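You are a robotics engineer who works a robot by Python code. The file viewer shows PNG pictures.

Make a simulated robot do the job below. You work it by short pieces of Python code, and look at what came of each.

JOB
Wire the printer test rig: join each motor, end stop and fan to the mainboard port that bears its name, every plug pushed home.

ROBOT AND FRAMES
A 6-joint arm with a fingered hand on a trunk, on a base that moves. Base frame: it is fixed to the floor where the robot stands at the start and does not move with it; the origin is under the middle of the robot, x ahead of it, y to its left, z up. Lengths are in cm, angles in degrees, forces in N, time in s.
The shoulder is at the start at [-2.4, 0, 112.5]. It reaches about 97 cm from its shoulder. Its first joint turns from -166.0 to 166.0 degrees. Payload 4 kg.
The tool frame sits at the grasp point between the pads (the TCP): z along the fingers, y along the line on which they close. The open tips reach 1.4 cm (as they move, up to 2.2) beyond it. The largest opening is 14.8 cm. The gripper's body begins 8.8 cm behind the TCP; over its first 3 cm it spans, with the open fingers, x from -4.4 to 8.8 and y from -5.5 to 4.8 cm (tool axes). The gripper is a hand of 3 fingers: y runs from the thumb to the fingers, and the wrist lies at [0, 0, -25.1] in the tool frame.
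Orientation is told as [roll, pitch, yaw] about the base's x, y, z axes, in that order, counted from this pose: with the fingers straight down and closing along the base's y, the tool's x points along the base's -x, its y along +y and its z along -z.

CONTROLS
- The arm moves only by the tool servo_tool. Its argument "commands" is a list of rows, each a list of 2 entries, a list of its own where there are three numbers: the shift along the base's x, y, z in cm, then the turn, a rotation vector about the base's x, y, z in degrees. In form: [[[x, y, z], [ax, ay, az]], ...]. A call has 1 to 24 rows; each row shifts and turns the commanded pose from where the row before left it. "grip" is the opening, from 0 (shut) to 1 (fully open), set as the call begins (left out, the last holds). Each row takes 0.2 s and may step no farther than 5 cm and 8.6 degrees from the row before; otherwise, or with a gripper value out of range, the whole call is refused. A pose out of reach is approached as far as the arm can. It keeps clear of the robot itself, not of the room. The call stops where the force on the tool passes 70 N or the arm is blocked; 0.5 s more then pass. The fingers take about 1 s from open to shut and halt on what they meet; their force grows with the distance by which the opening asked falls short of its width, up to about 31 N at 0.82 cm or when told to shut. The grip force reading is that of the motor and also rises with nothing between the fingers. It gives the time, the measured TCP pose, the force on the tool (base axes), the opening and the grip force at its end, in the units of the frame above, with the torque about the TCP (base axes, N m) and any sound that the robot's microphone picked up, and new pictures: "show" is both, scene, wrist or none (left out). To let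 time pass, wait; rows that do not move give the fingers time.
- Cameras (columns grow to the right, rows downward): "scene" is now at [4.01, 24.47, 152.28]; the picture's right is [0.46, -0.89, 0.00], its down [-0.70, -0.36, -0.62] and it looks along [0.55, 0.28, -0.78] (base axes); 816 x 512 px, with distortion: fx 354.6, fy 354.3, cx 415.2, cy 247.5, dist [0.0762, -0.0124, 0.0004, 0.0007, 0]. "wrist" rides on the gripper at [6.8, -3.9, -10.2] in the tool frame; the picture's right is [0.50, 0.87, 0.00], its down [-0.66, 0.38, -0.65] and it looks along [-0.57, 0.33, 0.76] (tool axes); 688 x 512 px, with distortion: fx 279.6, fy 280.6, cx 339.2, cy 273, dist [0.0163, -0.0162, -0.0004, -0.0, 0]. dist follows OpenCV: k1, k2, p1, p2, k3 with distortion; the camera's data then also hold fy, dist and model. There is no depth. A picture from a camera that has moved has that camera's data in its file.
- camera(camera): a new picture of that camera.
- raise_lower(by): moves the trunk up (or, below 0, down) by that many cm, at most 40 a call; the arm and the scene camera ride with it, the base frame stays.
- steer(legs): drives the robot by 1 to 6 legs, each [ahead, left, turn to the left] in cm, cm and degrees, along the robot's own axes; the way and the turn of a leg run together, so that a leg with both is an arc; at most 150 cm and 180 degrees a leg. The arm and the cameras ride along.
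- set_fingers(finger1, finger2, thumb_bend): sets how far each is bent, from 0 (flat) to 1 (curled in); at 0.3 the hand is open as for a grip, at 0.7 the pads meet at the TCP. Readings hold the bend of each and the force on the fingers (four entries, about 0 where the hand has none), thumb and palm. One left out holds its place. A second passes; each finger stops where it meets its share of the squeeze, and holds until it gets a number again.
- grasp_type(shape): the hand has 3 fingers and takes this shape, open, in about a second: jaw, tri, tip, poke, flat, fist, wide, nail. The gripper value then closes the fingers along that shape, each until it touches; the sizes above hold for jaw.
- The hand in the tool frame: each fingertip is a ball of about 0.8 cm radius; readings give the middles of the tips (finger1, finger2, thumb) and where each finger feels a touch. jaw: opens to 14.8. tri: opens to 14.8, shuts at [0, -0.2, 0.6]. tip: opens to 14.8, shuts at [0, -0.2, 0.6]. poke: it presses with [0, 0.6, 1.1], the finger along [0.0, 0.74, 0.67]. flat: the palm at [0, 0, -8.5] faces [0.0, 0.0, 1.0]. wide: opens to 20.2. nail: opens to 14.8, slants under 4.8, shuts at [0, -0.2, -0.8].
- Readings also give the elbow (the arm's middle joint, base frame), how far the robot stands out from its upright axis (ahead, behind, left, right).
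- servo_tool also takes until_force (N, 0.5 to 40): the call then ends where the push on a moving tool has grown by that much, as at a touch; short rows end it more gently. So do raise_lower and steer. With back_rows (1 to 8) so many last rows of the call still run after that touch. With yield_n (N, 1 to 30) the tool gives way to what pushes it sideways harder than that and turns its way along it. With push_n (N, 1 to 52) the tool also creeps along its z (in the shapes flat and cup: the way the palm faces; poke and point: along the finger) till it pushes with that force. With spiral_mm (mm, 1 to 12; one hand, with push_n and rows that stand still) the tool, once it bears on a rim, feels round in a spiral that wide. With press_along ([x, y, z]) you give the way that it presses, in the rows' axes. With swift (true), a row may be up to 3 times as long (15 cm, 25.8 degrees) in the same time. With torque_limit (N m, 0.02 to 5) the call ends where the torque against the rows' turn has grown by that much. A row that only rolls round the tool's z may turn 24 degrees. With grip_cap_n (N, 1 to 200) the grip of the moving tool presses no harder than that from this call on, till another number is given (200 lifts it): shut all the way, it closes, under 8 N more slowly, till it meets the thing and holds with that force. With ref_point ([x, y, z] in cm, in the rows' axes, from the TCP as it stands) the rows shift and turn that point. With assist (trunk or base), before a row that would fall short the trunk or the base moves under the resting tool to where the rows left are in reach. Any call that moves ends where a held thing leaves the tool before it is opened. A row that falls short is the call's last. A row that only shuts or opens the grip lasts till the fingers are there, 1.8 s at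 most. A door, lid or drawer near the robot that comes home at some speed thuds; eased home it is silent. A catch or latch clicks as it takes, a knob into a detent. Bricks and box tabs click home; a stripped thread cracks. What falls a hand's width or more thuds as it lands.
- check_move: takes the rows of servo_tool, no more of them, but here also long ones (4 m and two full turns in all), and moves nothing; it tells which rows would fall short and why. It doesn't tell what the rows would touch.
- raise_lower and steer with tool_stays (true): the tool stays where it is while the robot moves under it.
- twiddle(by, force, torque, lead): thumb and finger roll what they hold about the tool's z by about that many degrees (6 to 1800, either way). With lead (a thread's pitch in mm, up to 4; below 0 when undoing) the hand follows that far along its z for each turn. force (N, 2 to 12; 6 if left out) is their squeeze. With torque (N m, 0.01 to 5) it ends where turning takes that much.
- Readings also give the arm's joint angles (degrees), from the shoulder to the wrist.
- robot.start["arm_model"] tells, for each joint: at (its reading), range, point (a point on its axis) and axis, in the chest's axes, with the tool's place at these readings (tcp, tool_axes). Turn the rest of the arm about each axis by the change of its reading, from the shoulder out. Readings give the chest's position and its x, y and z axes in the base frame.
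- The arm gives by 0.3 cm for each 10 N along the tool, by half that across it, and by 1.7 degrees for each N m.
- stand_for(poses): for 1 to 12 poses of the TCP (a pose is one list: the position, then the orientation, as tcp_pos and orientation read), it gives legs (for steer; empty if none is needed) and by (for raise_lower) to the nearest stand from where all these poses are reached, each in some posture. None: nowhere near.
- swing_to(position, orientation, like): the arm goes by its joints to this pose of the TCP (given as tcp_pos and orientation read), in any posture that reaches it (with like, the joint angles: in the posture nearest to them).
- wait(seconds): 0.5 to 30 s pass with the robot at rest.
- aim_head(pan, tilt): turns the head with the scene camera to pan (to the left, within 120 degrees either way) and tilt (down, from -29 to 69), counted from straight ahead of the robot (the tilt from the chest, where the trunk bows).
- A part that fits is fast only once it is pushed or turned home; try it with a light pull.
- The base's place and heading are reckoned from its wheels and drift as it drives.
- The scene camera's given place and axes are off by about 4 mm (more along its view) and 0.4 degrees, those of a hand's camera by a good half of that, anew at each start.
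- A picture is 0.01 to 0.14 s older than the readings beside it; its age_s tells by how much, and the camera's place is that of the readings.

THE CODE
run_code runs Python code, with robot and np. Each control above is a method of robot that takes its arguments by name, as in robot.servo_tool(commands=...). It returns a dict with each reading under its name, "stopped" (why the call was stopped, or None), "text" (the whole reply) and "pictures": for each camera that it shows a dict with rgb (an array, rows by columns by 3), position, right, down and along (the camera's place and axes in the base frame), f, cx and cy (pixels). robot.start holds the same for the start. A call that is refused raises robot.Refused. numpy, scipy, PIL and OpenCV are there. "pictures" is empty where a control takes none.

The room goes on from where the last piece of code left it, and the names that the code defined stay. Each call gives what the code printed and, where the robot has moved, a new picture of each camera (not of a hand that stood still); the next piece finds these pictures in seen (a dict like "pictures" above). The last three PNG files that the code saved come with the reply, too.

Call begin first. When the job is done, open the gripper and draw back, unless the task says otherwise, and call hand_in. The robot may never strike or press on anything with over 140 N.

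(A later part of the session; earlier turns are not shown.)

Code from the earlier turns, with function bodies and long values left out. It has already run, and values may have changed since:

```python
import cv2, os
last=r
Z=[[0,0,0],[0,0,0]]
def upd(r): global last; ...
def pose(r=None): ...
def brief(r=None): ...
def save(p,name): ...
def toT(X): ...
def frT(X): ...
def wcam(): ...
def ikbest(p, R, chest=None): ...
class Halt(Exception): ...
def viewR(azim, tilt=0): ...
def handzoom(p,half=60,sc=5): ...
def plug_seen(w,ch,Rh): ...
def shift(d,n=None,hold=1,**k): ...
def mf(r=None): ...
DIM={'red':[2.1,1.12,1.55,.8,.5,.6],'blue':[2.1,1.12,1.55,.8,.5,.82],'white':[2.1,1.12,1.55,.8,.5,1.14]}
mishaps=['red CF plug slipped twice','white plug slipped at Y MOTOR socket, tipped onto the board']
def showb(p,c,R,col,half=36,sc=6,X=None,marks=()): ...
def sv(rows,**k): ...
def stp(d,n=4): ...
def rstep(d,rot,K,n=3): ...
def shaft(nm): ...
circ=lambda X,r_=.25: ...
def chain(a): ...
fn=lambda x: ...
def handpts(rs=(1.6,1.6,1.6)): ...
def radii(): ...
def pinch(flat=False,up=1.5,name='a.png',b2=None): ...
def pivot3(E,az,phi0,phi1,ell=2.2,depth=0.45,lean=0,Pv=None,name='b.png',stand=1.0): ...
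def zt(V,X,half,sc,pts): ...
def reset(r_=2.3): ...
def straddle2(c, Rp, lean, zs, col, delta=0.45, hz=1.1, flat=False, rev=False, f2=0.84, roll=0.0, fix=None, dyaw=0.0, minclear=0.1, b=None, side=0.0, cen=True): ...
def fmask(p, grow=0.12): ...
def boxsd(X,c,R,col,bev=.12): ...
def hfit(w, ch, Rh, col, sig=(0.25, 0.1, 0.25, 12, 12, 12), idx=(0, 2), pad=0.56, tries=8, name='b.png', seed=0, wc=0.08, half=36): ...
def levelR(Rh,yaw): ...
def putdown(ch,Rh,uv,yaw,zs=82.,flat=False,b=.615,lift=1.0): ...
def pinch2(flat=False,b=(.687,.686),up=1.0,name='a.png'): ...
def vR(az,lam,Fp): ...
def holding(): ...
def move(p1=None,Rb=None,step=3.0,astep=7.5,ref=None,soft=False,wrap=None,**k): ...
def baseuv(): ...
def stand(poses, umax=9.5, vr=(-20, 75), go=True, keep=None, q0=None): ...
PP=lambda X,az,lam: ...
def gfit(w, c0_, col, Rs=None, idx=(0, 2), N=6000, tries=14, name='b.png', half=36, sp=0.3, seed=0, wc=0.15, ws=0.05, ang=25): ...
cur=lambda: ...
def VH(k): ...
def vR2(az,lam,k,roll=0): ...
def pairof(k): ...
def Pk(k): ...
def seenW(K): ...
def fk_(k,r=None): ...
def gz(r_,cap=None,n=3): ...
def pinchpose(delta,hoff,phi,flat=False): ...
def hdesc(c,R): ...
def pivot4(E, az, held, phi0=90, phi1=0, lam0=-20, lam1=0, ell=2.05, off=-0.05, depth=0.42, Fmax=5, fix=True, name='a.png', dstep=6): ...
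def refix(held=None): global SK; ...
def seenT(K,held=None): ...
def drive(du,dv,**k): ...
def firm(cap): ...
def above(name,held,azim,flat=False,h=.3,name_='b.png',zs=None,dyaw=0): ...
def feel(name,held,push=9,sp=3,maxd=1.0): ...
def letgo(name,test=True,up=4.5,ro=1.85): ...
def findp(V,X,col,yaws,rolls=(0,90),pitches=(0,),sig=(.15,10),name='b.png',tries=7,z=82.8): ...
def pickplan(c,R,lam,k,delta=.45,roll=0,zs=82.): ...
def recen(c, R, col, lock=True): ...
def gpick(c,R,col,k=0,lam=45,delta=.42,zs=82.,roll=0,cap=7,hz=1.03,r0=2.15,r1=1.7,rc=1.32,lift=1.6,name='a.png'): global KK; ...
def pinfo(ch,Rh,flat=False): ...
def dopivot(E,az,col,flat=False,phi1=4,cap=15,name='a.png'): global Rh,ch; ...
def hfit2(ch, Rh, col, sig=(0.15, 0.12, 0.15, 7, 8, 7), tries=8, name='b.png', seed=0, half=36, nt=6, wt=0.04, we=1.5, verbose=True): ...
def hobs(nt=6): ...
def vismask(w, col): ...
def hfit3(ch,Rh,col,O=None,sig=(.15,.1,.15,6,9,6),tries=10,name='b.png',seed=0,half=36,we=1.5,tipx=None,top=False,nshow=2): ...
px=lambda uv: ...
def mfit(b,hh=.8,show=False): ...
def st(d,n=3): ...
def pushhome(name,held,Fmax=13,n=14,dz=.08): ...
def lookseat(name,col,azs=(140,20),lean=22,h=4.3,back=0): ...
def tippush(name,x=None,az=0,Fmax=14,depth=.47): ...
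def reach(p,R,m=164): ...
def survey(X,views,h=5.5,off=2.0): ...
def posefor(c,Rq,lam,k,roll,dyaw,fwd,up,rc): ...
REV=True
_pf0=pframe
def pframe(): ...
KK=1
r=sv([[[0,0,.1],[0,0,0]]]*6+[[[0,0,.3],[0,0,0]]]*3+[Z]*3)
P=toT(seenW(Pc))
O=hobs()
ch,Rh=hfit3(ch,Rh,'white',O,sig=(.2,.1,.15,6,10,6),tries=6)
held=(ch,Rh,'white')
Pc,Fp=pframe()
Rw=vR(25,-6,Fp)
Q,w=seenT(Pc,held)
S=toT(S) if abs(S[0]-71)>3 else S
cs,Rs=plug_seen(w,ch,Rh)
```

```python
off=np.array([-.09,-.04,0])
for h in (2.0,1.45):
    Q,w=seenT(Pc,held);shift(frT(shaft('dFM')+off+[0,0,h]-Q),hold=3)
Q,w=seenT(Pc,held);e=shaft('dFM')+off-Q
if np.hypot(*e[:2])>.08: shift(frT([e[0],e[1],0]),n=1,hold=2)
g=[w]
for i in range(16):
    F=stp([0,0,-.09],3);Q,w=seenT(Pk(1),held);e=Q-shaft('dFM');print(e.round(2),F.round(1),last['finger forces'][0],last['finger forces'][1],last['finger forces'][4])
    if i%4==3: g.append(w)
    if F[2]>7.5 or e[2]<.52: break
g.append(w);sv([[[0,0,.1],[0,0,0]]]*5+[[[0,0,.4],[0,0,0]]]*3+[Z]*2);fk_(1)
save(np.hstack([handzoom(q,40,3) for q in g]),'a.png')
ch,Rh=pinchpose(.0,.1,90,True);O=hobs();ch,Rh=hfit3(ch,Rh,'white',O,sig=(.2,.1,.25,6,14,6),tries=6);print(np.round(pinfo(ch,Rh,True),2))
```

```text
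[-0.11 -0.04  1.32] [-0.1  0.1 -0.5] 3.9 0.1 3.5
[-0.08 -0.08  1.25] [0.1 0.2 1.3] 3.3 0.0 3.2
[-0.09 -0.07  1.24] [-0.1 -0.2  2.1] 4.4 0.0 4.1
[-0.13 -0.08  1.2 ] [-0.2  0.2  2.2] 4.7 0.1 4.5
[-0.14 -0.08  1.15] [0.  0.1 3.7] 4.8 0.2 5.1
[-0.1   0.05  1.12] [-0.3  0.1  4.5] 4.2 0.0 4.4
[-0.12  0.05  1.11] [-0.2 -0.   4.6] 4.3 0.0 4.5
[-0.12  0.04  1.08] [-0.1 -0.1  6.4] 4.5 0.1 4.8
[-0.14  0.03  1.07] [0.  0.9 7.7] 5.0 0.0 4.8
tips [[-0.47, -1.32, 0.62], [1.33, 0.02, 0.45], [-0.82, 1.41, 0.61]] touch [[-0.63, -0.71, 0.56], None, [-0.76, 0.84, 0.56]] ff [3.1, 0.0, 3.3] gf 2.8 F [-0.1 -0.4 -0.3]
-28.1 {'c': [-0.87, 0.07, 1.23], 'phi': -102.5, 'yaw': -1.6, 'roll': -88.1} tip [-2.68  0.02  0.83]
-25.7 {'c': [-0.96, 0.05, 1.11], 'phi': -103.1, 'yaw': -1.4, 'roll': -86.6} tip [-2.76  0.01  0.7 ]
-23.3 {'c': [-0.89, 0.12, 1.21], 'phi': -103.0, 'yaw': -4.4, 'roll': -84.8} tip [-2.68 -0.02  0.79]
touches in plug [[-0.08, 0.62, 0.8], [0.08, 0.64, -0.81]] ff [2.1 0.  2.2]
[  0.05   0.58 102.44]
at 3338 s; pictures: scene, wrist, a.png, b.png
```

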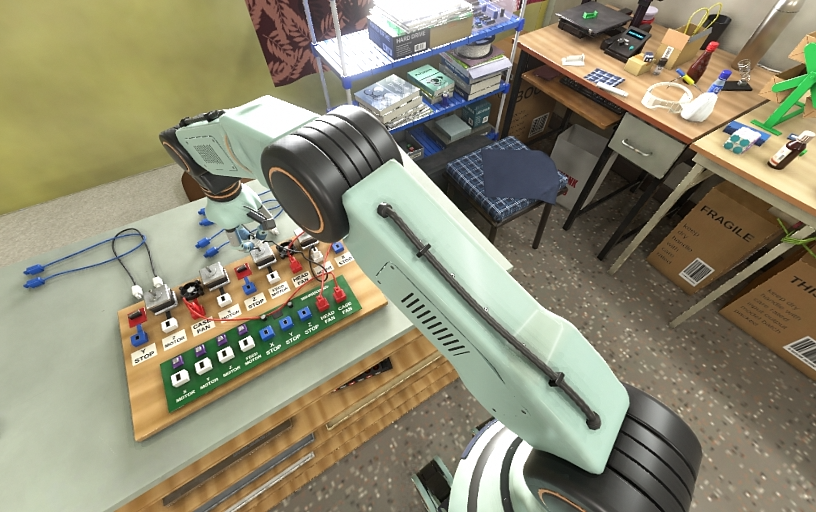

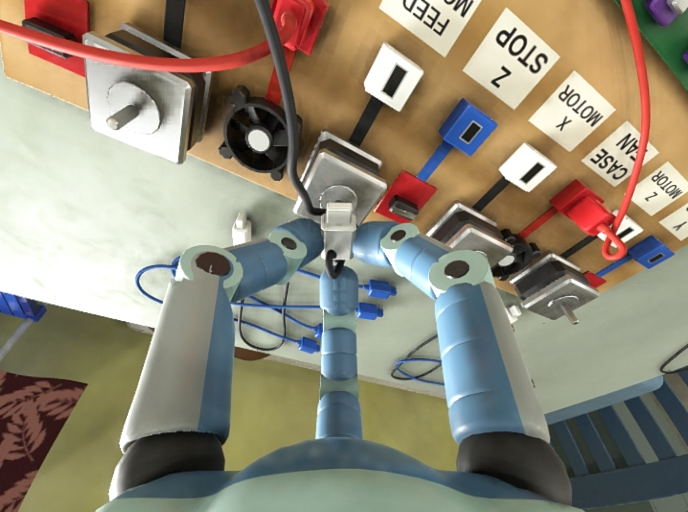

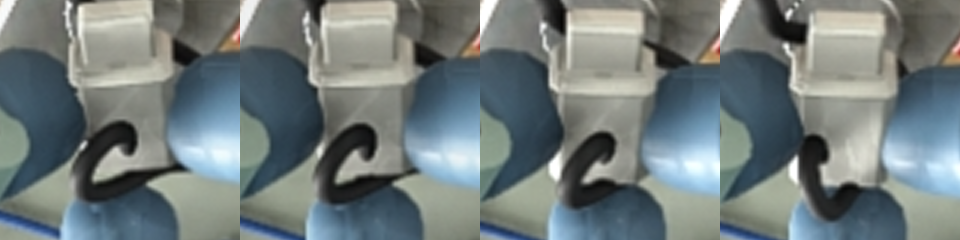

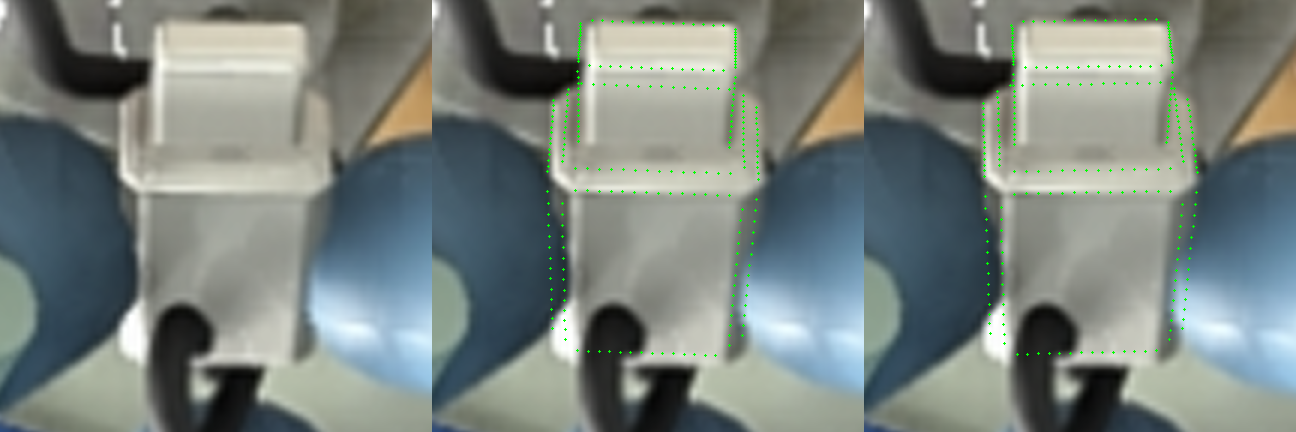

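```python
for h in (1.6,1.32):
    Q,w=seenT(Pk(1),held);shift(frT(shaft('dFM')+off+[0,0,h]-Q),hold=3)
for i in range(4):
    F=stp([0,0,-.06],3)
    if F[2]>.8: break
fk_(1);sv([Z]*3,grip_cap_n=1.5);fk_(1);g=[wcam()]
for i in range(16):
    F=stp([0,0,-.1],3);Q,w=seenT(Pk(1),held);e=Q-shaft('dFM');print(e.round(2),F.round(1),last['finger forces'][0],last['finger forces'][1],last['finger forces'][4],last['stopped'])
    if i%4==3: g.append(w)
    if F[2]>8 or e[2]<.55: break
g.append(w);fk_(1)
save(np.hstack([handzoom(q,40,3) for q in g]),'a.png')
```

```text
tips [[-0.64, -1.42, 0.59], [1.47, 0.03, 0.51], [-0.82, 1.46, 0.65]] touch [[-0.65, -0.74, 0.61], None, [-0.88, 0.88, 0.56]] ff [2.0, 0.1, 2.1] gf 1.2 F [-0.  -0.5  0.2]
tips [[-0.64, -1.42, 0.59], [1.47, 0.03, 0.51], [-0.82, 1.46, 0.65]] touch [[-0.63, -0.78, 0.62], None, [-0.87, 0.92, 0.57]] ff [2.0, 0.1, 2.0] gf 0.7 F [-0.2 -0.3 -0.1]
[-0.07 -0.06  1.11] [-0.2 -0.   1.5] 2.4 0.0 2.5 None
[-0.1  -0.08  1.07] [ 0.  -0.2  2.6] 2.5 0.0 2.8 None
[-0.11 -0.09  1.  ] [-0.2 -0.3  3.3] 2.7 0.0 2.8 None
[-0.12 -0.08  0.98] [ 0.3 -0.1  3.5] 2.8 0.0 2.9 None
[-0.15 -0.08  0.82] [0.2 0.5 2.6] 2.3 0.0 2.1 None
[-0.11 -0.07  0.71] [ 0.  -0.2  3.8] 2.7 0.0 3.0 None
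[-0.05 -0.02  0.57] [ 0.3 -0.8  3.5] 2.4 0.0 2.7 None
[-0.06 -0.03  0.55] [ 0.6 -0.   4.4] 2.5 0.1 2.7 None
[-0.05 -0.03  0.49] [0.6 0.  4.5] 2.6 0.0 2.7 None
tips [[-0.66, -1.37, 0.64], [1.4, -0.1, 0.47], [-0.79, 1.43, 0.59]] touch [[-0.67, -0.66, 0.59], None, [-0.7, 0.79, 0.59]] ff [2.6, 0.0, 2.7] gf 0.6 F [0.6 0.  4.5]
at 3353 s; pictures: scene, wrist, a.png
```

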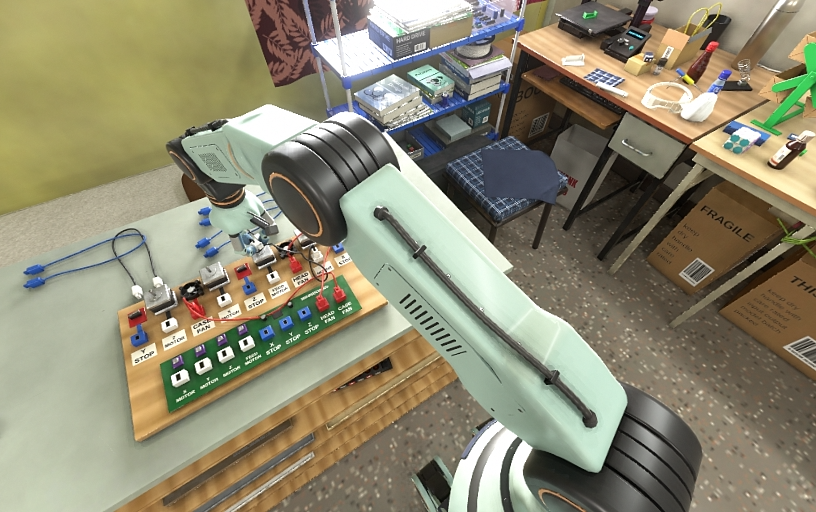

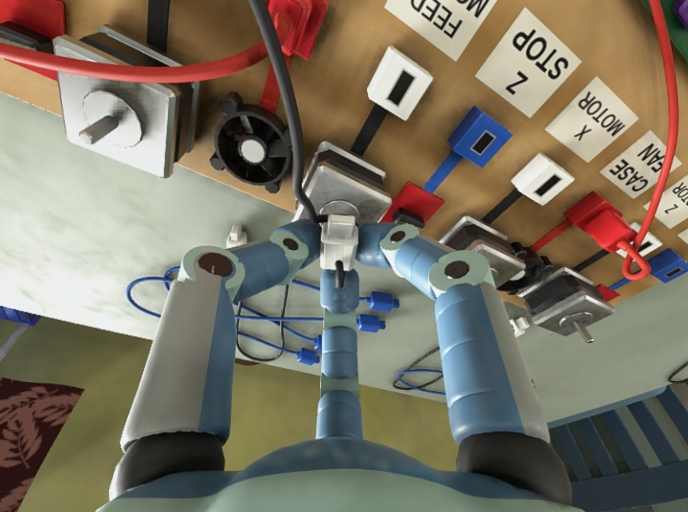

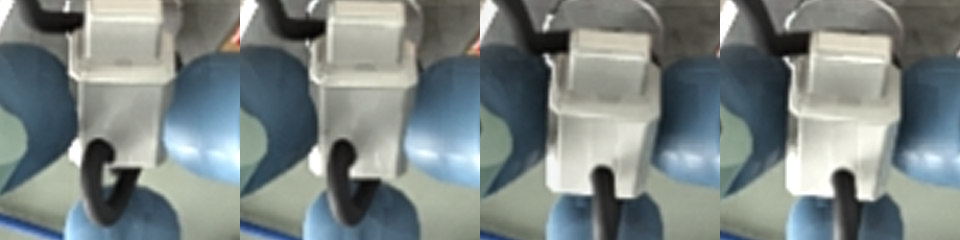

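```python
sv([Z]*5,grip_cap_n=6);fk_(1)
sv([[[0,0,.12],[0,0,0]]]*5+[[[0,0,.5],[0,0,0]]]*4+[Z]*3);fk_(1)
ch,Rh=pinchpose(.0,0,95,True);O=hobs();ch,Rh=hfit3(ch,Rh,'white',O,sig=(.2,.1,.2,6,10,6),tries=6);print(np.round(pinfo(ch,Rh,True),2));held=(ch,Rh,'white')
Pc,Fp=pframe()
for az in (60,75,90):
    for lam in (-50,-25,0):
        Rw=vR(az,lam,Fp);print(az,lam,ikbest(frT(shaft('dFM')+[0,2,2])-Rw@Pc,Rw))
```

```text
tips [[-0.66, -1.37, 0.64], [1.4, -0.1, 0.47], [-0.79, 1.43, 0.59]] touch [[-0.65, -0.73, 0.55], None, [-0.66, 0.87, 0.64]] ff [2.6, 0.1, 2.7] gf 0.4 F [0.2 0.1 4.6]
tips [[-0.66, -1.37, 0.64], [1.38, 0.03, 0.58], [-0.8, 1.4, 0.68]] touch [[-0.59, -0.69, 0.64], None, [-0.72, 0.83, 0.57]] ff [2.1, 0.0, 2.2] gf 0.4 F [-0.1 -0.  -0. ]
-82.2 {'c': [-0.44, 0.05, 0.97], 'phi': -104.3, 'yaw': -4.3, 'roll': -85.1} tip [-2.23 -0.09  0.51]
-81.5 {'c': [-0.65, 0.07, 0.71], 'phi': -106.5, 'yaw': -4.6, 'roll': -85.0} tip [-2.41 -0.08  0.19]
-77.4 {'c': [-0.78, 0.08, 0.52], 'phi': -107.3, 'yaw': -4.9, 'roll': -84.8} tip [-2.54 -0.08 -0.03]
touches in plug [[0.27, 0.3, 0.73], [0.3, 0.32, -0.81]] ff [2.1 0.1 2.3]
[ -0.35   0.23 104.26]
60 -50 (array([ -8.,  43.,   0.,  92.,  88.,  36., 169.]), True)
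60 -25 (array([ -15.,   44.,    0.,   76.,   26.,   37., -127.]), True)
60 0 (array([ -22.,   58.,    0.,   45.,   -4.,   70., -101.]), True)
75 -50 (array([ -6.,  48.,   0.,  81.,  70.,  49., 175.]), True)
75 -25 (array([ -14.,   47.,    0.,   70.,   28.,   46., -143.]), True)
75 0 (array([ -22.,   57.,    0.,   46.,   -4.,   69., -116.]), True)
90 -50 (array([ -5.,  55.,   0.,  65.,  58.,  63., 178.]), True)
90 -25 (array([ -13.,   51.,    0.,   61.,   27.,   57., -155.]), True)
90 0 (array([ -22.,   57.,    0.,   47.,   -3.,   68., -131.]), True)
at 3359 s; pictures: scene, wrist, b.png
```

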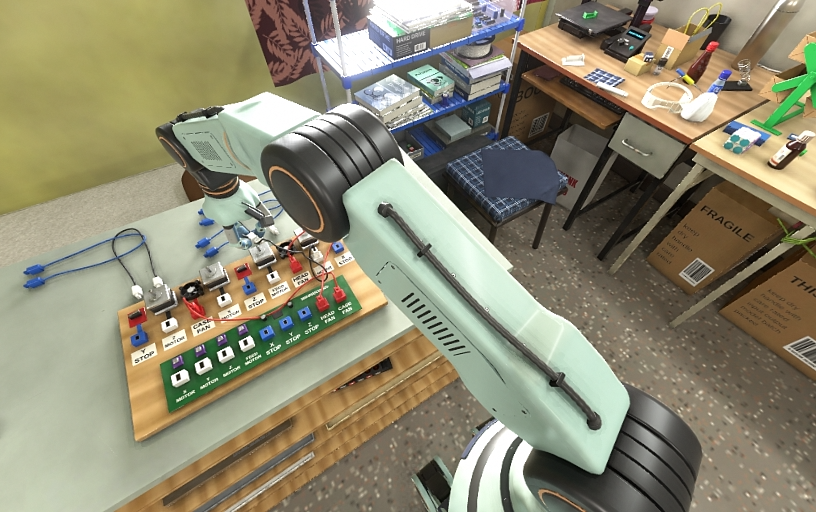

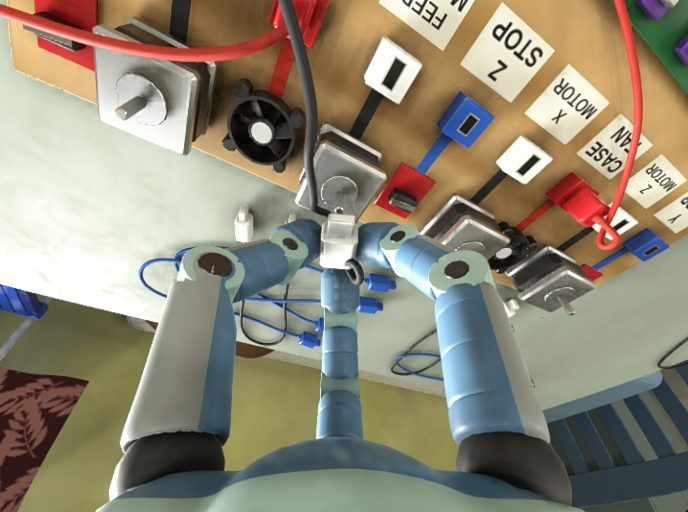

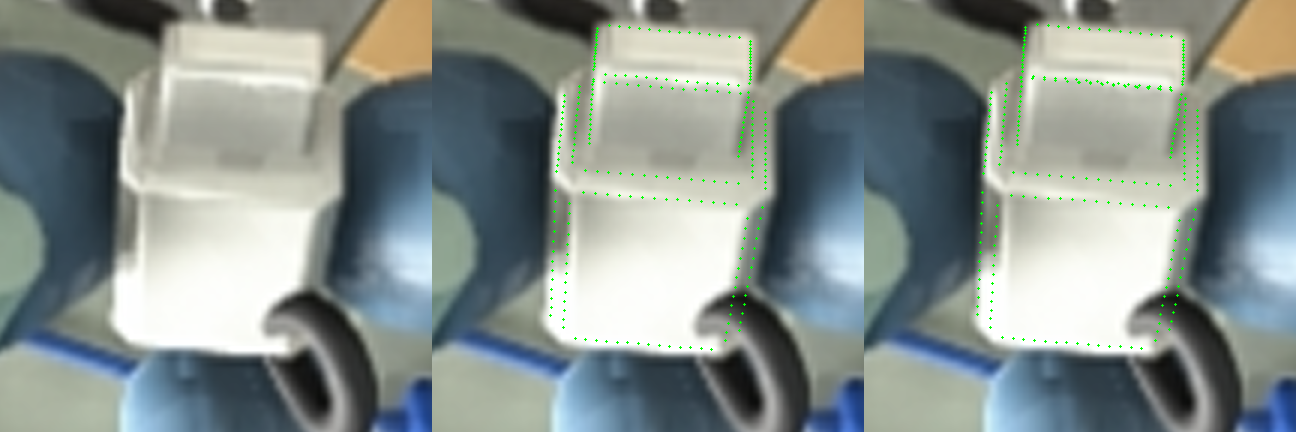

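```python
ch,Rh=pinchpose(.0,-.05,106,True);held=(ch,Rh,'white');Pc,Fp=pframe();az=25;n=np.array([np.cos(np.radians(az)),np.sin(np.radians(az)),0])
Rw=vR(az,-24,Fp);off=-n*1.02
move(frT(shaft('dFM')+off+[0,0,2.0])-Rw@Pc,Rw,ref=Pc,step=.7,astep=4)
for h in (1.2,.75):
    Q,w=seenT(Pc,held);shift(frT(shaft('dFM')+off+[0,0,h]-Q),hold=3)
Q,w=seenT(Pc,held);e=shaft('dFM')+off-Q
if np.hypot(*e[:2])>.08: shift(frT([e[0],e[1],0]),n=1,hold=2)
g=[w]
for i in range(12):
    F=stp([0,0,-.1],3);Q,w=seenT(Pk(1),held);e=Q-shaft('dFM');print(round(e@n,2),round(e[2],2),F.round(1),last['finger forces'][0],last['finger forces'][1],last['finger forces'][4],last['stopped'])
    if i%3==2: g.append(w)
    if F[2]>4.5 or e[2]<-.1: break
g.append(w);sv([[frT(-n*.08+[0,0,.12]).tolist(),[0,0,0]]]*4+[[[0,0,.5],[0,0,0]]]*4+[Z]*2);fk_(1);g.append(wcam())
save(np.hstack([handzoom(q,40,3) for q in g[-5:]]),'a.png')
ch,Rh=pinchpose(.0,-.1,75,True);O=hobs();ch,Rh=hfit3(ch,Rh,'white',O,sig=(.12,.1,.12,6,16,6),tries=6);print(np.round(pinfo(ch,Rh,True),2));held=(ch,Rh,'white')
```

```text
-1.05 0.6 [0.1 0.  0.4] 2.0 0.0 2.2 None
-1.05 0.51 [ 0.1 -0.1  0.5] 2.1 0.0 2.2 None
-1.11 0.45 [ 0.5 -0.3  1. ] 2.1 0.0 2.1 None
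-1.05 0.37 [0.3 0.2 1. ] 2.1 0.0 2.1 None
-1.05 0.37 [ 0.6 -0.3  1.1] 2.1 0.0 2.1 None
-1.07 0.27 [0.  0.4 1.9] 2.2 0.0 2.2 None
-1.01 0.15 [-0.2 -0.4  3. ] 1.9 0.0 2.5 None
-1.08 0.06 [ 0.1 -0.4  2.9] 1.9 0.1 2.4 None
-1.08 -0.02 [0.1 0.2 3.5] 2.1 0.1 2.3 None
-1.11 -0.12 [0.  0.9 4.3] 2.2 0.0 2.3 None
tips [[-0.66, -1.37, 0.64], [1.34, -0.06, 0.58], [-0.83, 1.34, 0.63]] touch [[-0.61, -0.62, 0.47], None, [-0.77, 0.89, 0.55]] ff [2.2, 0.0, 2.1] gf 0.4 F [ 0.1  0.1 -0.5]
-54.3 {'c': [-0.75, -0.08, 0.79], 'phi': -75.4, 'yaw': -1.8, 'roll': -88.0} tip [-2.54 -0.14  1.26]
-53.8 {'c': [-0.78, 0.0, 0.64], 'phi': -72.0, 'yaw': -4.1, 'roll': -85.8} tip [-2.54 -0.13  1.21]
-51.9 {'c': [-0.85, -0.01, 0.55], 'phi': -70.2, 'yaw': -3.7, 'roll': -86.3} tip [-2.58 -0.13  1.17]
touches in plug [[-0.17, 0.16, 0.63], [-0.1, 0.15, -0.9]] ff [2.2 0.  2.2]
[ 0.04  0.15 75.35]
at 3376 s; pictures: scene, wrist, a.png, b.png
```

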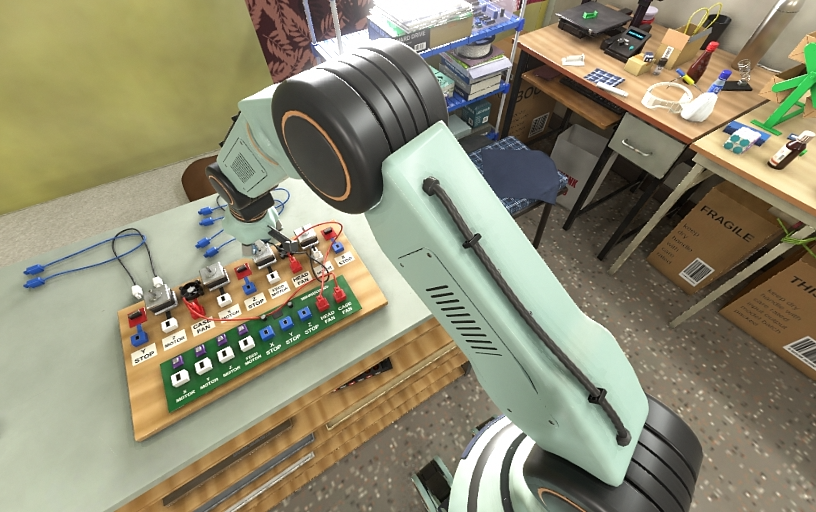

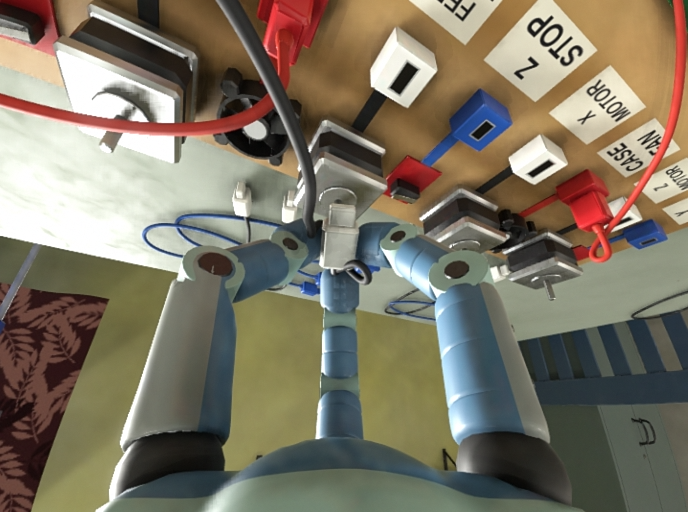

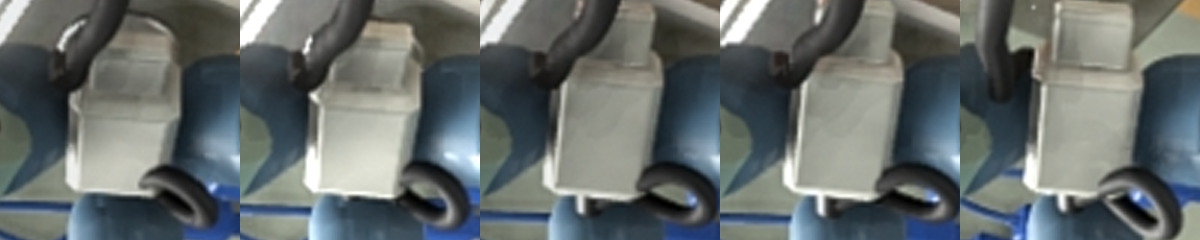

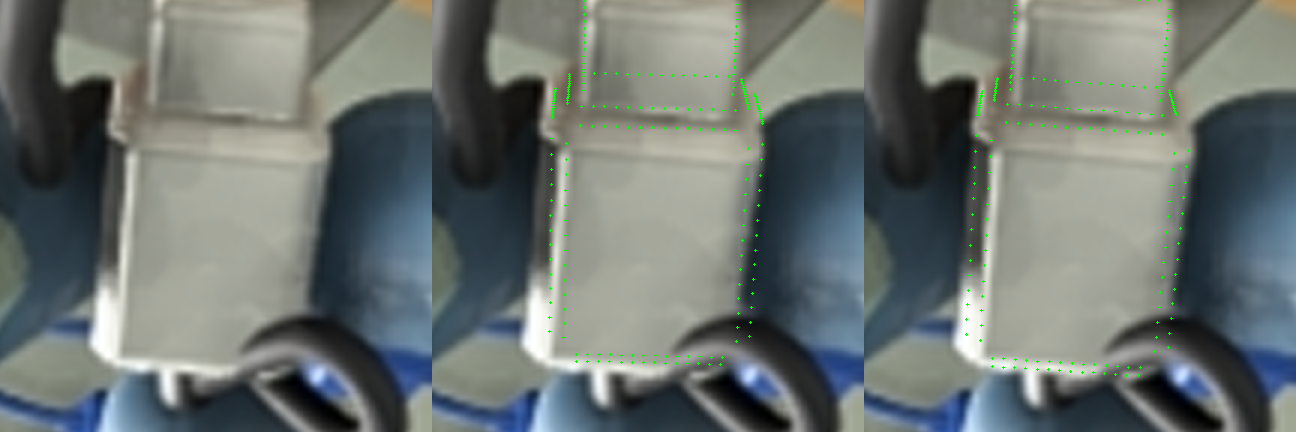

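```python
def pivot5(E,az,held,flat,phi1=3,lam0=0,lam1=0,depth=.45,Fmax=5,name='a.png',dstep=6,gap=.45):
    # open loop: E() is the wall's top edge point, az the wall's outward normal
    ch,Rh,col=held;de,ho,phi0=pinfo(ch,Rh,flat);ell=1.85+de;off=(.25 if flat else DIM[col][5]/2)-ho
    n=np.array([np.cos(np.radians(az)),np.sin(np.radians(az)),0]);k=np.array([0,0,1.]);Pc,Fp=pframe();fi=[(0,1,4)[i] for i in pairof(KK)]
    def arm(th): t=np.radians(th);return n*(ell*np.cos(t)+off*np.sin(t))+k*(ell*np.sin(t)-off*np.cos(t))
    th0=90-phi0-lam0;th1=90-phi1-lam1;Rw=vR(az,lam0,Fp);print('delta,hoff,phi',round(de,2),round(ho,2),round(phi0),'theta',round(th0))
    P=E()+arm(th0)-k*depth+n*gap;p1=frT(P+k*2.8+n*.2)-Rw@Pc
    if pose()[0][2]>p1[2]+1: move([p1[0],p1[1],pose()[0][2]],Rw,ref=Pc,step=1.5,astep=6)
    move(p1,Rw,ref=Pc,step=1.2,astep=6)
    for dz in (.9,0):
        Q,w=seenT(Pc,held);P=E()+arm(th0)-k*depth+n*gap;d=P+k*dz-Q
        r=shift(frT(d),n=max(1,int(np.ceil(np.linalg.norm(d)/.45))),hold=3)
        if np.linalg.norm(mf())>2: raise Halt('touch on the way down %s'%mf())
    g=[wcam()];Q,w=seenT(Pc,held);d=E()+arm(th0)-k*depth-Q;shift(frT(d),n=3,hold=3);out=[mf().round(1).tolist()]
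    N=int(np.ceil(max(th1-th0,abs(lam1-lam0))/dstep))
    for a,b in zip(np.linspace(0,1,N+1),np.linspace(0,1,N+1)[1:]):
        d=arm(th0+(th1-th0)*b)-arm(th0+(th1-th0)*a);rot=np.cross(k,n)*(lam1-lam0)*(b-a)
        F=rstep(d,rot,Pc,3);ff=last['finger forces'];out.append((round(float(F@n),1),round(float(F[2]),1),ff[fi[0]],ff[(0,1,4)[KK]]))
        if len(out)==N//2+1: g.append(wcam())
        if np.linalg.norm(F)>Fmax or ff[fi[0]]<1: print('abort at',b);break
    Q,w=seenT(Pc,held);print(out,'end',round((Q-E())@n,2),round((Q-E())[2],2),'nominal',round(arm(th1)@n,2),round(arm(th1)[2]-depth,2))
    g.append(w);shift(frT(n*.4),n=2);shift(frT(n*.4+k*1.5),n=3);g.append(wcam());fk_(KK)
    if name: save(np.hstack([handzoom(q,40,4) for q in g]),name)
    return de,ho
ch,Rh=pinchpose(.05,0,73,True);held=(ch,Rh,'white')
de,ho=pivot5(lambda:shaft('dFM')+n*.25,25,held,True,phi1=0,lam0=-25,lam1=0)
ch,Rh=pinchpose(de,ho,8,True);O=hobs();ch,Rh=hfit3(ch,Rh,'white',O,sig=(.15,.1,.15,6,12,6),tries=6);print(np.round(pinfo(ch,Rh,True),2));held=(ch,Rh,'white')
```

```text
delta,hoff,phi 0.05 0.0 73 theta 42
abort at 0.25
[[0.6, -0.0, -0.2], (0.2, -0.4, 1.9, 0.0), (-0.4, 0.1, 0.8, 0.1)] end 1.39 0.93 nominal 0.25 1.45
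tips [[-0.67, -1.18, 0.66], [1.4, -0.02, 0.53], [-0.71, 1.31, 0.66]] touch [[-0.67, -0.79, 0.59], None, [-0.75, 0.72, 0.6]] ff [0.9, 0.1, 1.0] gf 0.5 F [-0.8 -0.3  0.3]
-14.0 {'c': [-0.79, -0.04, 0.91], 'phi': -4.6, 'yaw': 0.7, 'roll': -86.9} tip [-0.94 -0.02  2.76]
-13.6 {'c': [-0.88, -0.07, 0.92], 'phi': 13.0, 'yaw': 1.1, 'roll': -84.7} tip [-0.46 -0.03  2.73]
-12.7 {'c': [-0.88, -0.05, 0.78], 'phi': -4.1, 'yaw': 0.7, 'roll': -87.1} tip [-1.01 -0.03  2.62]
touches in plug [[-0.33, -0.04, 0.8], [-0.3, -0.01, -0.77]] ff [0.9 0.1 1. ]
[ 0.26 -0.08  4.55]
at 3387 s; pictures: scene, wrist, a.png, b.png
```

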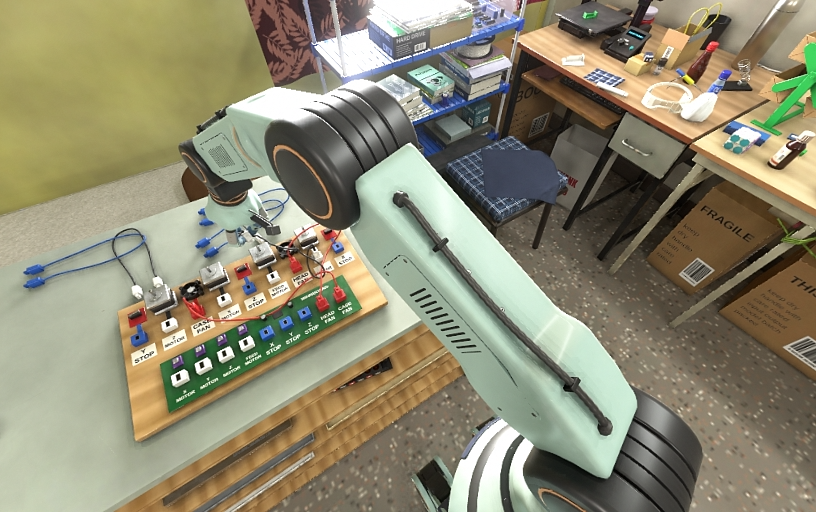

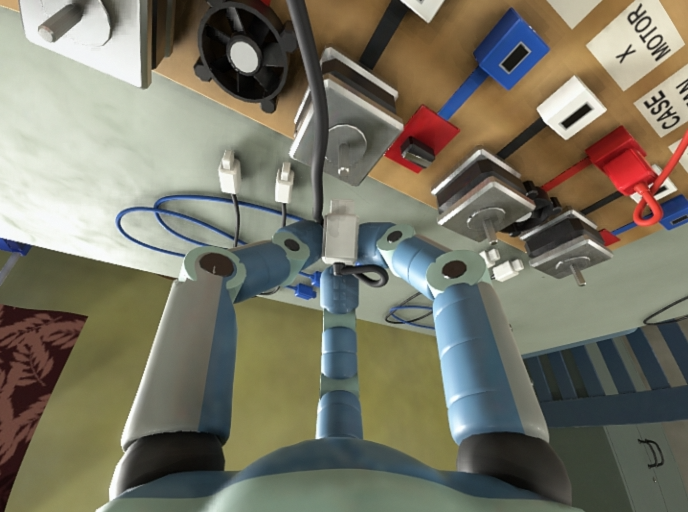

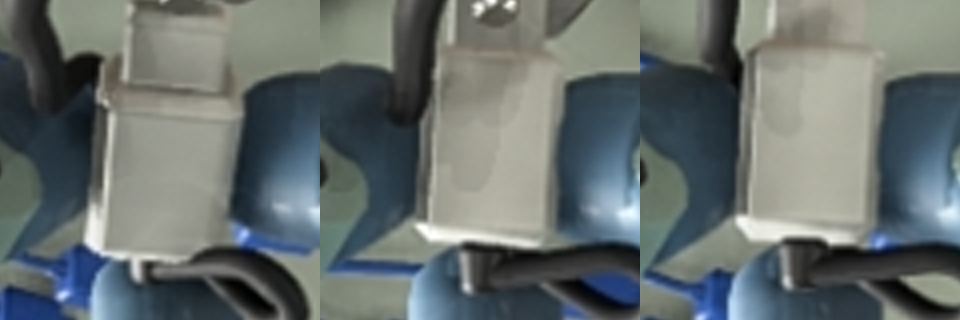

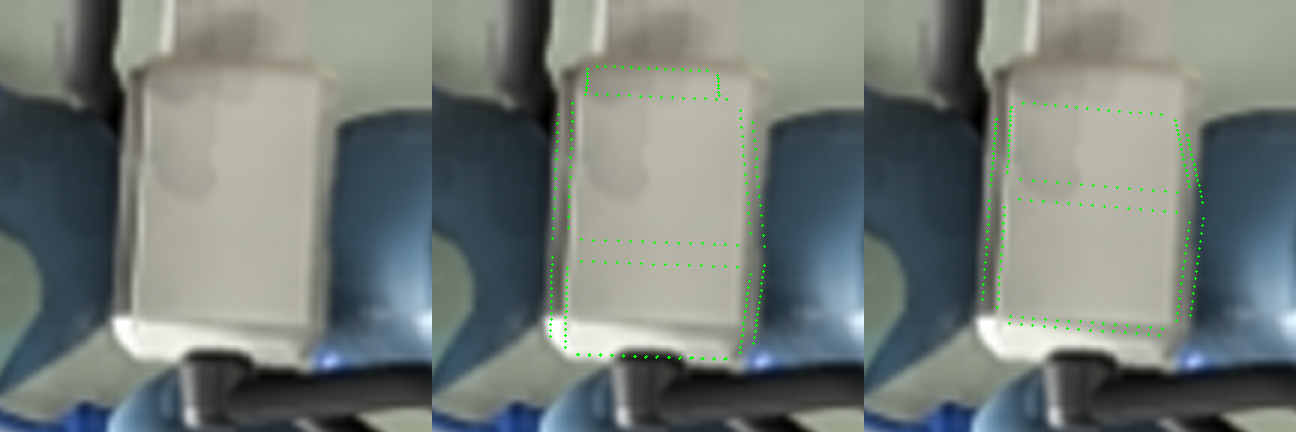

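```python
sv([Z]*10,grip=0.,grip_cap_n=6);fk_(1);upd(robot.wait(seconds=1));fk_(1)
O=hobs();ch,Rh=pinchpose(.05,0,45,True);ch,Rh=hfit3(ch,Rh,'white',O,sig=(.15,.1,.15,6,14,6),tries=6,half=44);print(np.round(pinfo(ch,Rh,True),2));held=(ch,Rh,'white')
```

```text
tips [[-0.49, -1.21, 0.5], [0.94, -0.06, 0.39], [-0.68, 1.26, 0.51]] touch [[-0.48, -0.85, 0.54], None, [-0.69, 0.66, 0.6]] ff [2.7, 0.0, 2.7] gf 3.1 F [-0.3 -0.2 -0.1]
tips [[-0.49, -1.21, 0.5], [0.94, -0.06, 0.39], [-0.68, 1.26, 0.51]] touch [[-0.51, -0.99, 0.56], None, [-0.63, 0.65, 0.54]] ff [2.9, 0.0, 3.0] gf 2.6 F [-0.1 -0.1 -0.2]
-12.4 {'c': [-0.46, -0.16, 0.52], 'phi': -25.2, 'yaw': -3.8, 'roll': -84.5} tip [-1.25 -0.28  2.19]
-11.9 {'c': [-0.58, -0.12, 0.64], 'phi': -15.7, 'yaw': -5.2, 'roll': -81.0} tip [-1.08 -0.29  2.41]
-2.0 {'c': [-0.49, -0.19, 0.17], 'phi': -39.4, 'yaw': -8.0, 'roll': -80.1} tip [-1.65 -0.45  1.59]
touches in plug [[0.14, -0.01, 0.78], [-0.01, 0.07, -0.83]] ff [3.  0.1 3.2]
[-0.03  0.17 25.47]
at 3395 s; pictures: scene, wrist, b.png
```

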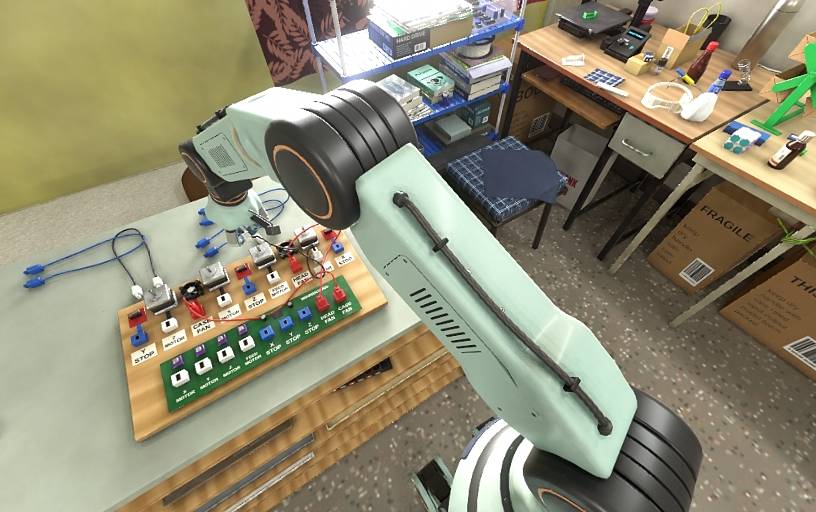

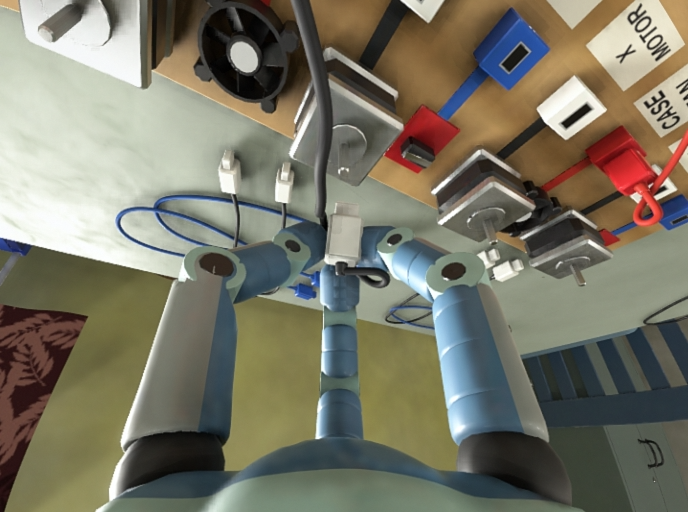

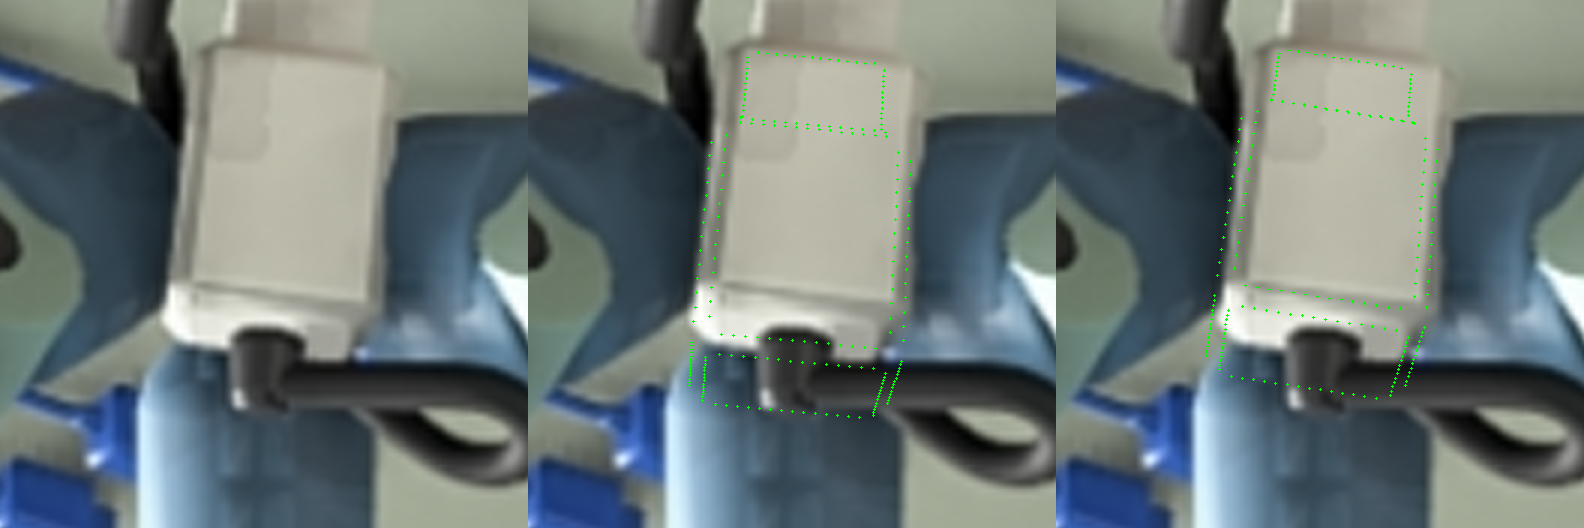

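```python
for de_ in (.6,):
    ch,Rh=pinchpose(de_,-.1,42,True);ch,Rh=hfit3(ch,Rh,'white',O,sig=(.3,.1,.3,6,10,6),tries=10,half=50);print(np.round(pinfo(ch,Rh,True),2));held=(ch,Rh,'white')
```

```text
-47.2 {'c': [-0.87, -0.27, 0.86], 'phi': -35.3, 'yaw': -4.9, 'roll': -83.6} tip [-1.94 -0.43  2.36]
-46.9 {'c': [-0.83, -0.19, 0.97], 'phi': -35.9, 'yaw': -4.4, 'roll': -80.0} tip [-1.91 -0.34  2.46]
-37.7 {'c': [-0.99, -0.15, 0.66], 'phi': -37.6, 'yaw': -6.3, 'roll': -82.7} tip [-2.11 -0.36  2.12]
touches in plug [[-0.38, -0.17, 0.72], [-0.53, -0.09, -0.89]] ff [3.  0.1 3.2]
[ 0.46  0.02 35.62]
at 3395 s; pictures: b.png
```

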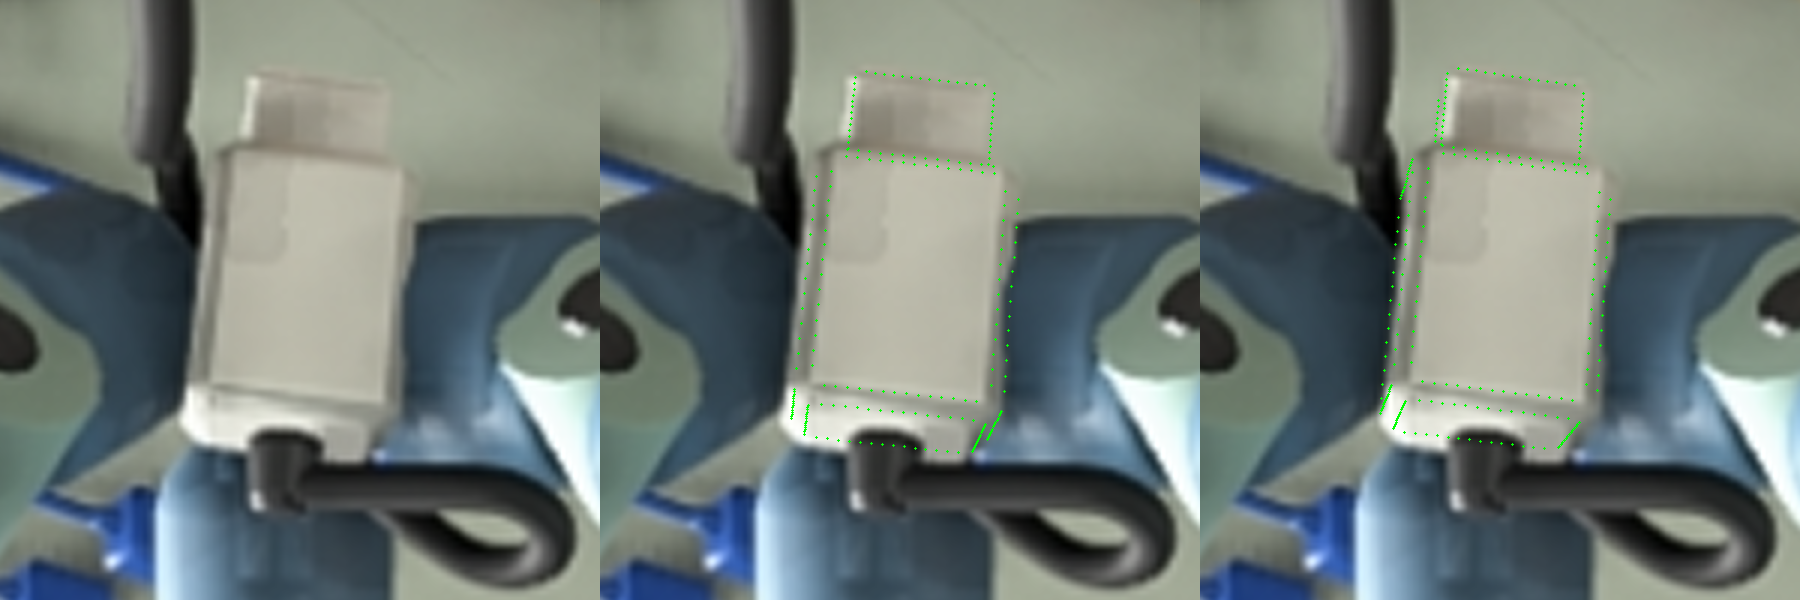

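```python
sv([Z]*8,grip=0.,grip_cap_n=8.5);fk_(1)
de,ho=pivot5(lambda:shaft('dFM')+n*.25,25,held,True,phi1=2,lam0=0,lam1=0)
ch,Rh=pinchpose(de,ho,10,True);O=hobs();ch,Rh=hfit3(ch,Rh,'white',O,sig=(.25,.1,.25,6,12,6),tries=8,half=44);print(np.round(pinfo(ch,Rh,True),2));held=(ch,Rh,'white')
```

```text
tips [[-0.36, -1.12, 0.61], [0.8, -0.02, 0.42], [-0.71, 1.3, 0.54]] touch [[-0.34, -0.93, 0.58], None, [-0.63, 0.67, 0.59]] ff [3.4, 0.0, 3.8] gf 3.6 F [-0.2  0.  -0.1]
delta,hoff,phi 0.46 -0.14 36 theta 54
abort at 0.16666666666666666
[[-0.0, -0.1, -0.1], (-0.4, 0.2, 0.1, 0.0)] end 1.55 1.34 nominal 0.47 1.84
tips [[-0.21, -0.58, 0.94], [0.54, 0.02, 0.84], [-0.35, 0.64, 0.88]] touch [] ff [0.0, 0.1, 0.0] gf 2.9 F [-1.  -0.3  0.2]
Traceback (most recent call last):
  File "code359", line 3, in <module>
    ch,Rh=pinchpose(de,ho,10,True);O=hobs();ch,Rh=hfit3(ch,Rh,'white',O,sig=(.25,.1,.25,6,12,6),tries=8,half=44);print(np.round(pinfo(ch,Rh,True),2));held=(ch,Rh,'white')
                                     ~~~~^^
  File "code333", line 4, in hobs
    r=sv([Z]);TT.append([np.full(3,np.nan) if t is None else t for t in r['touch']]);TP.append(r['fingertips']);FF.append([r['finger forces'][j] for j in (0,1,4)])
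                                                                        ~^^^^^^^^^
KeyError: 'touch'
at 3409 s; pictures: scene, wrist, a.png
```

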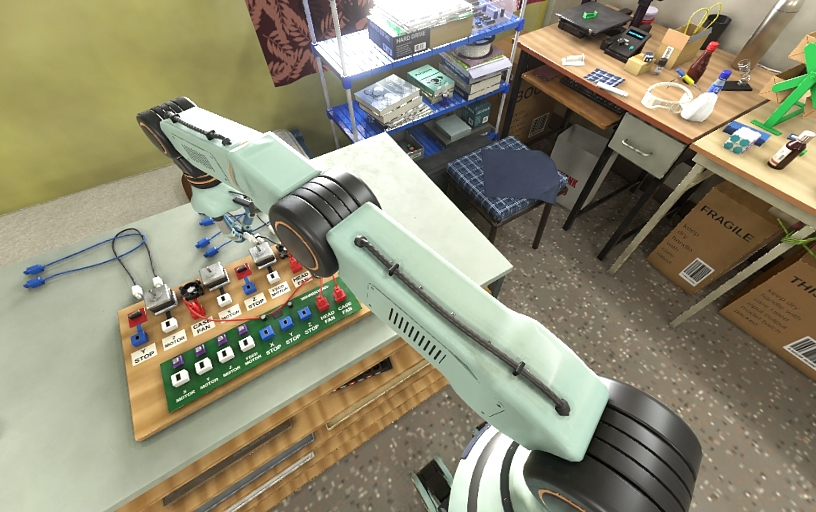

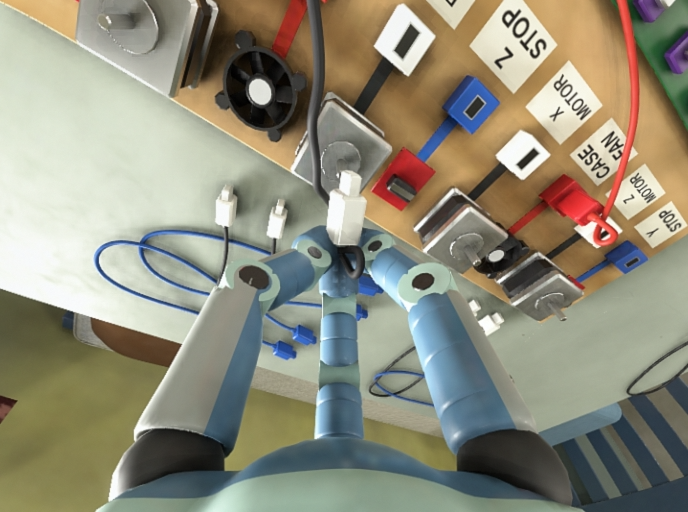

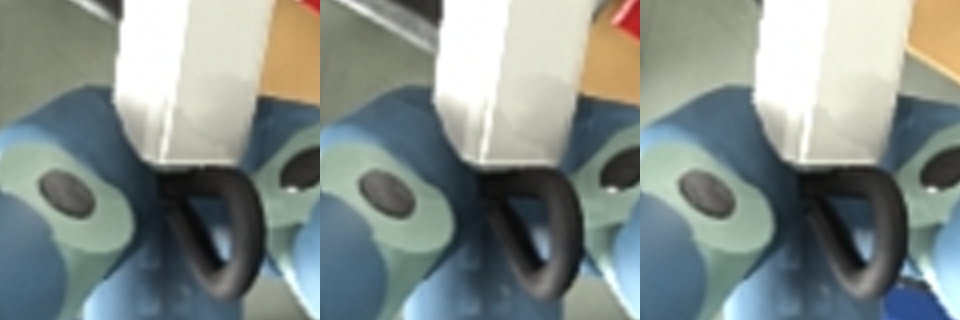

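```python
mishaps.append('white plug A was squeezed out of the pinch above the feed motor but stayed caught by its cord; plug pressed on the feed motor shaft with up to 8 N')
REV=False
K=np.array([0,0,.8]);Rv=viewR(205,0);g=[]
move(frT([70,15,93.5])-Rv@K,Rv,step=1.,wrap=0);move(frT([60,13,93])-Rv@K,Rv,step=1.,wrap=0);g.append(wcam());print(toT(last['contact_force']).round(1))
drive(-18,14,tool_stays=True);g.append(wcam())
move(frT([50,11,90.5])-Rv@K,Rv,step=1.,wrap=0);g.append(wcam());print(toT(last['contact_force']).round(1));brief()
save(np.hstack([cv2.resize(q['rgb'][:400,100:580],None,fx=.9,fy=.9,interpolation=cv2.INTER_AREA) for q in g]),'a.png')
```

```text
[ 0.6 -0.1  1.3]
base [-9.65  7.32] 23.5 None
[-0.7 -0.   0.2]
t 3420.9 p [40.85, 30.66, 91.27] o [-0.1, 0.1, 19.4] F [-0.6, -0.3, 0.2] w 0.0 ff [0.1, 0.0, 0.0, 0.0, 0.1, 0.0] J [-4.3, 43.3, 0.0, 74.1, -0.7, 55.0, -81.0]
at 3421 s; pictures: scene, wrist, a.png
```

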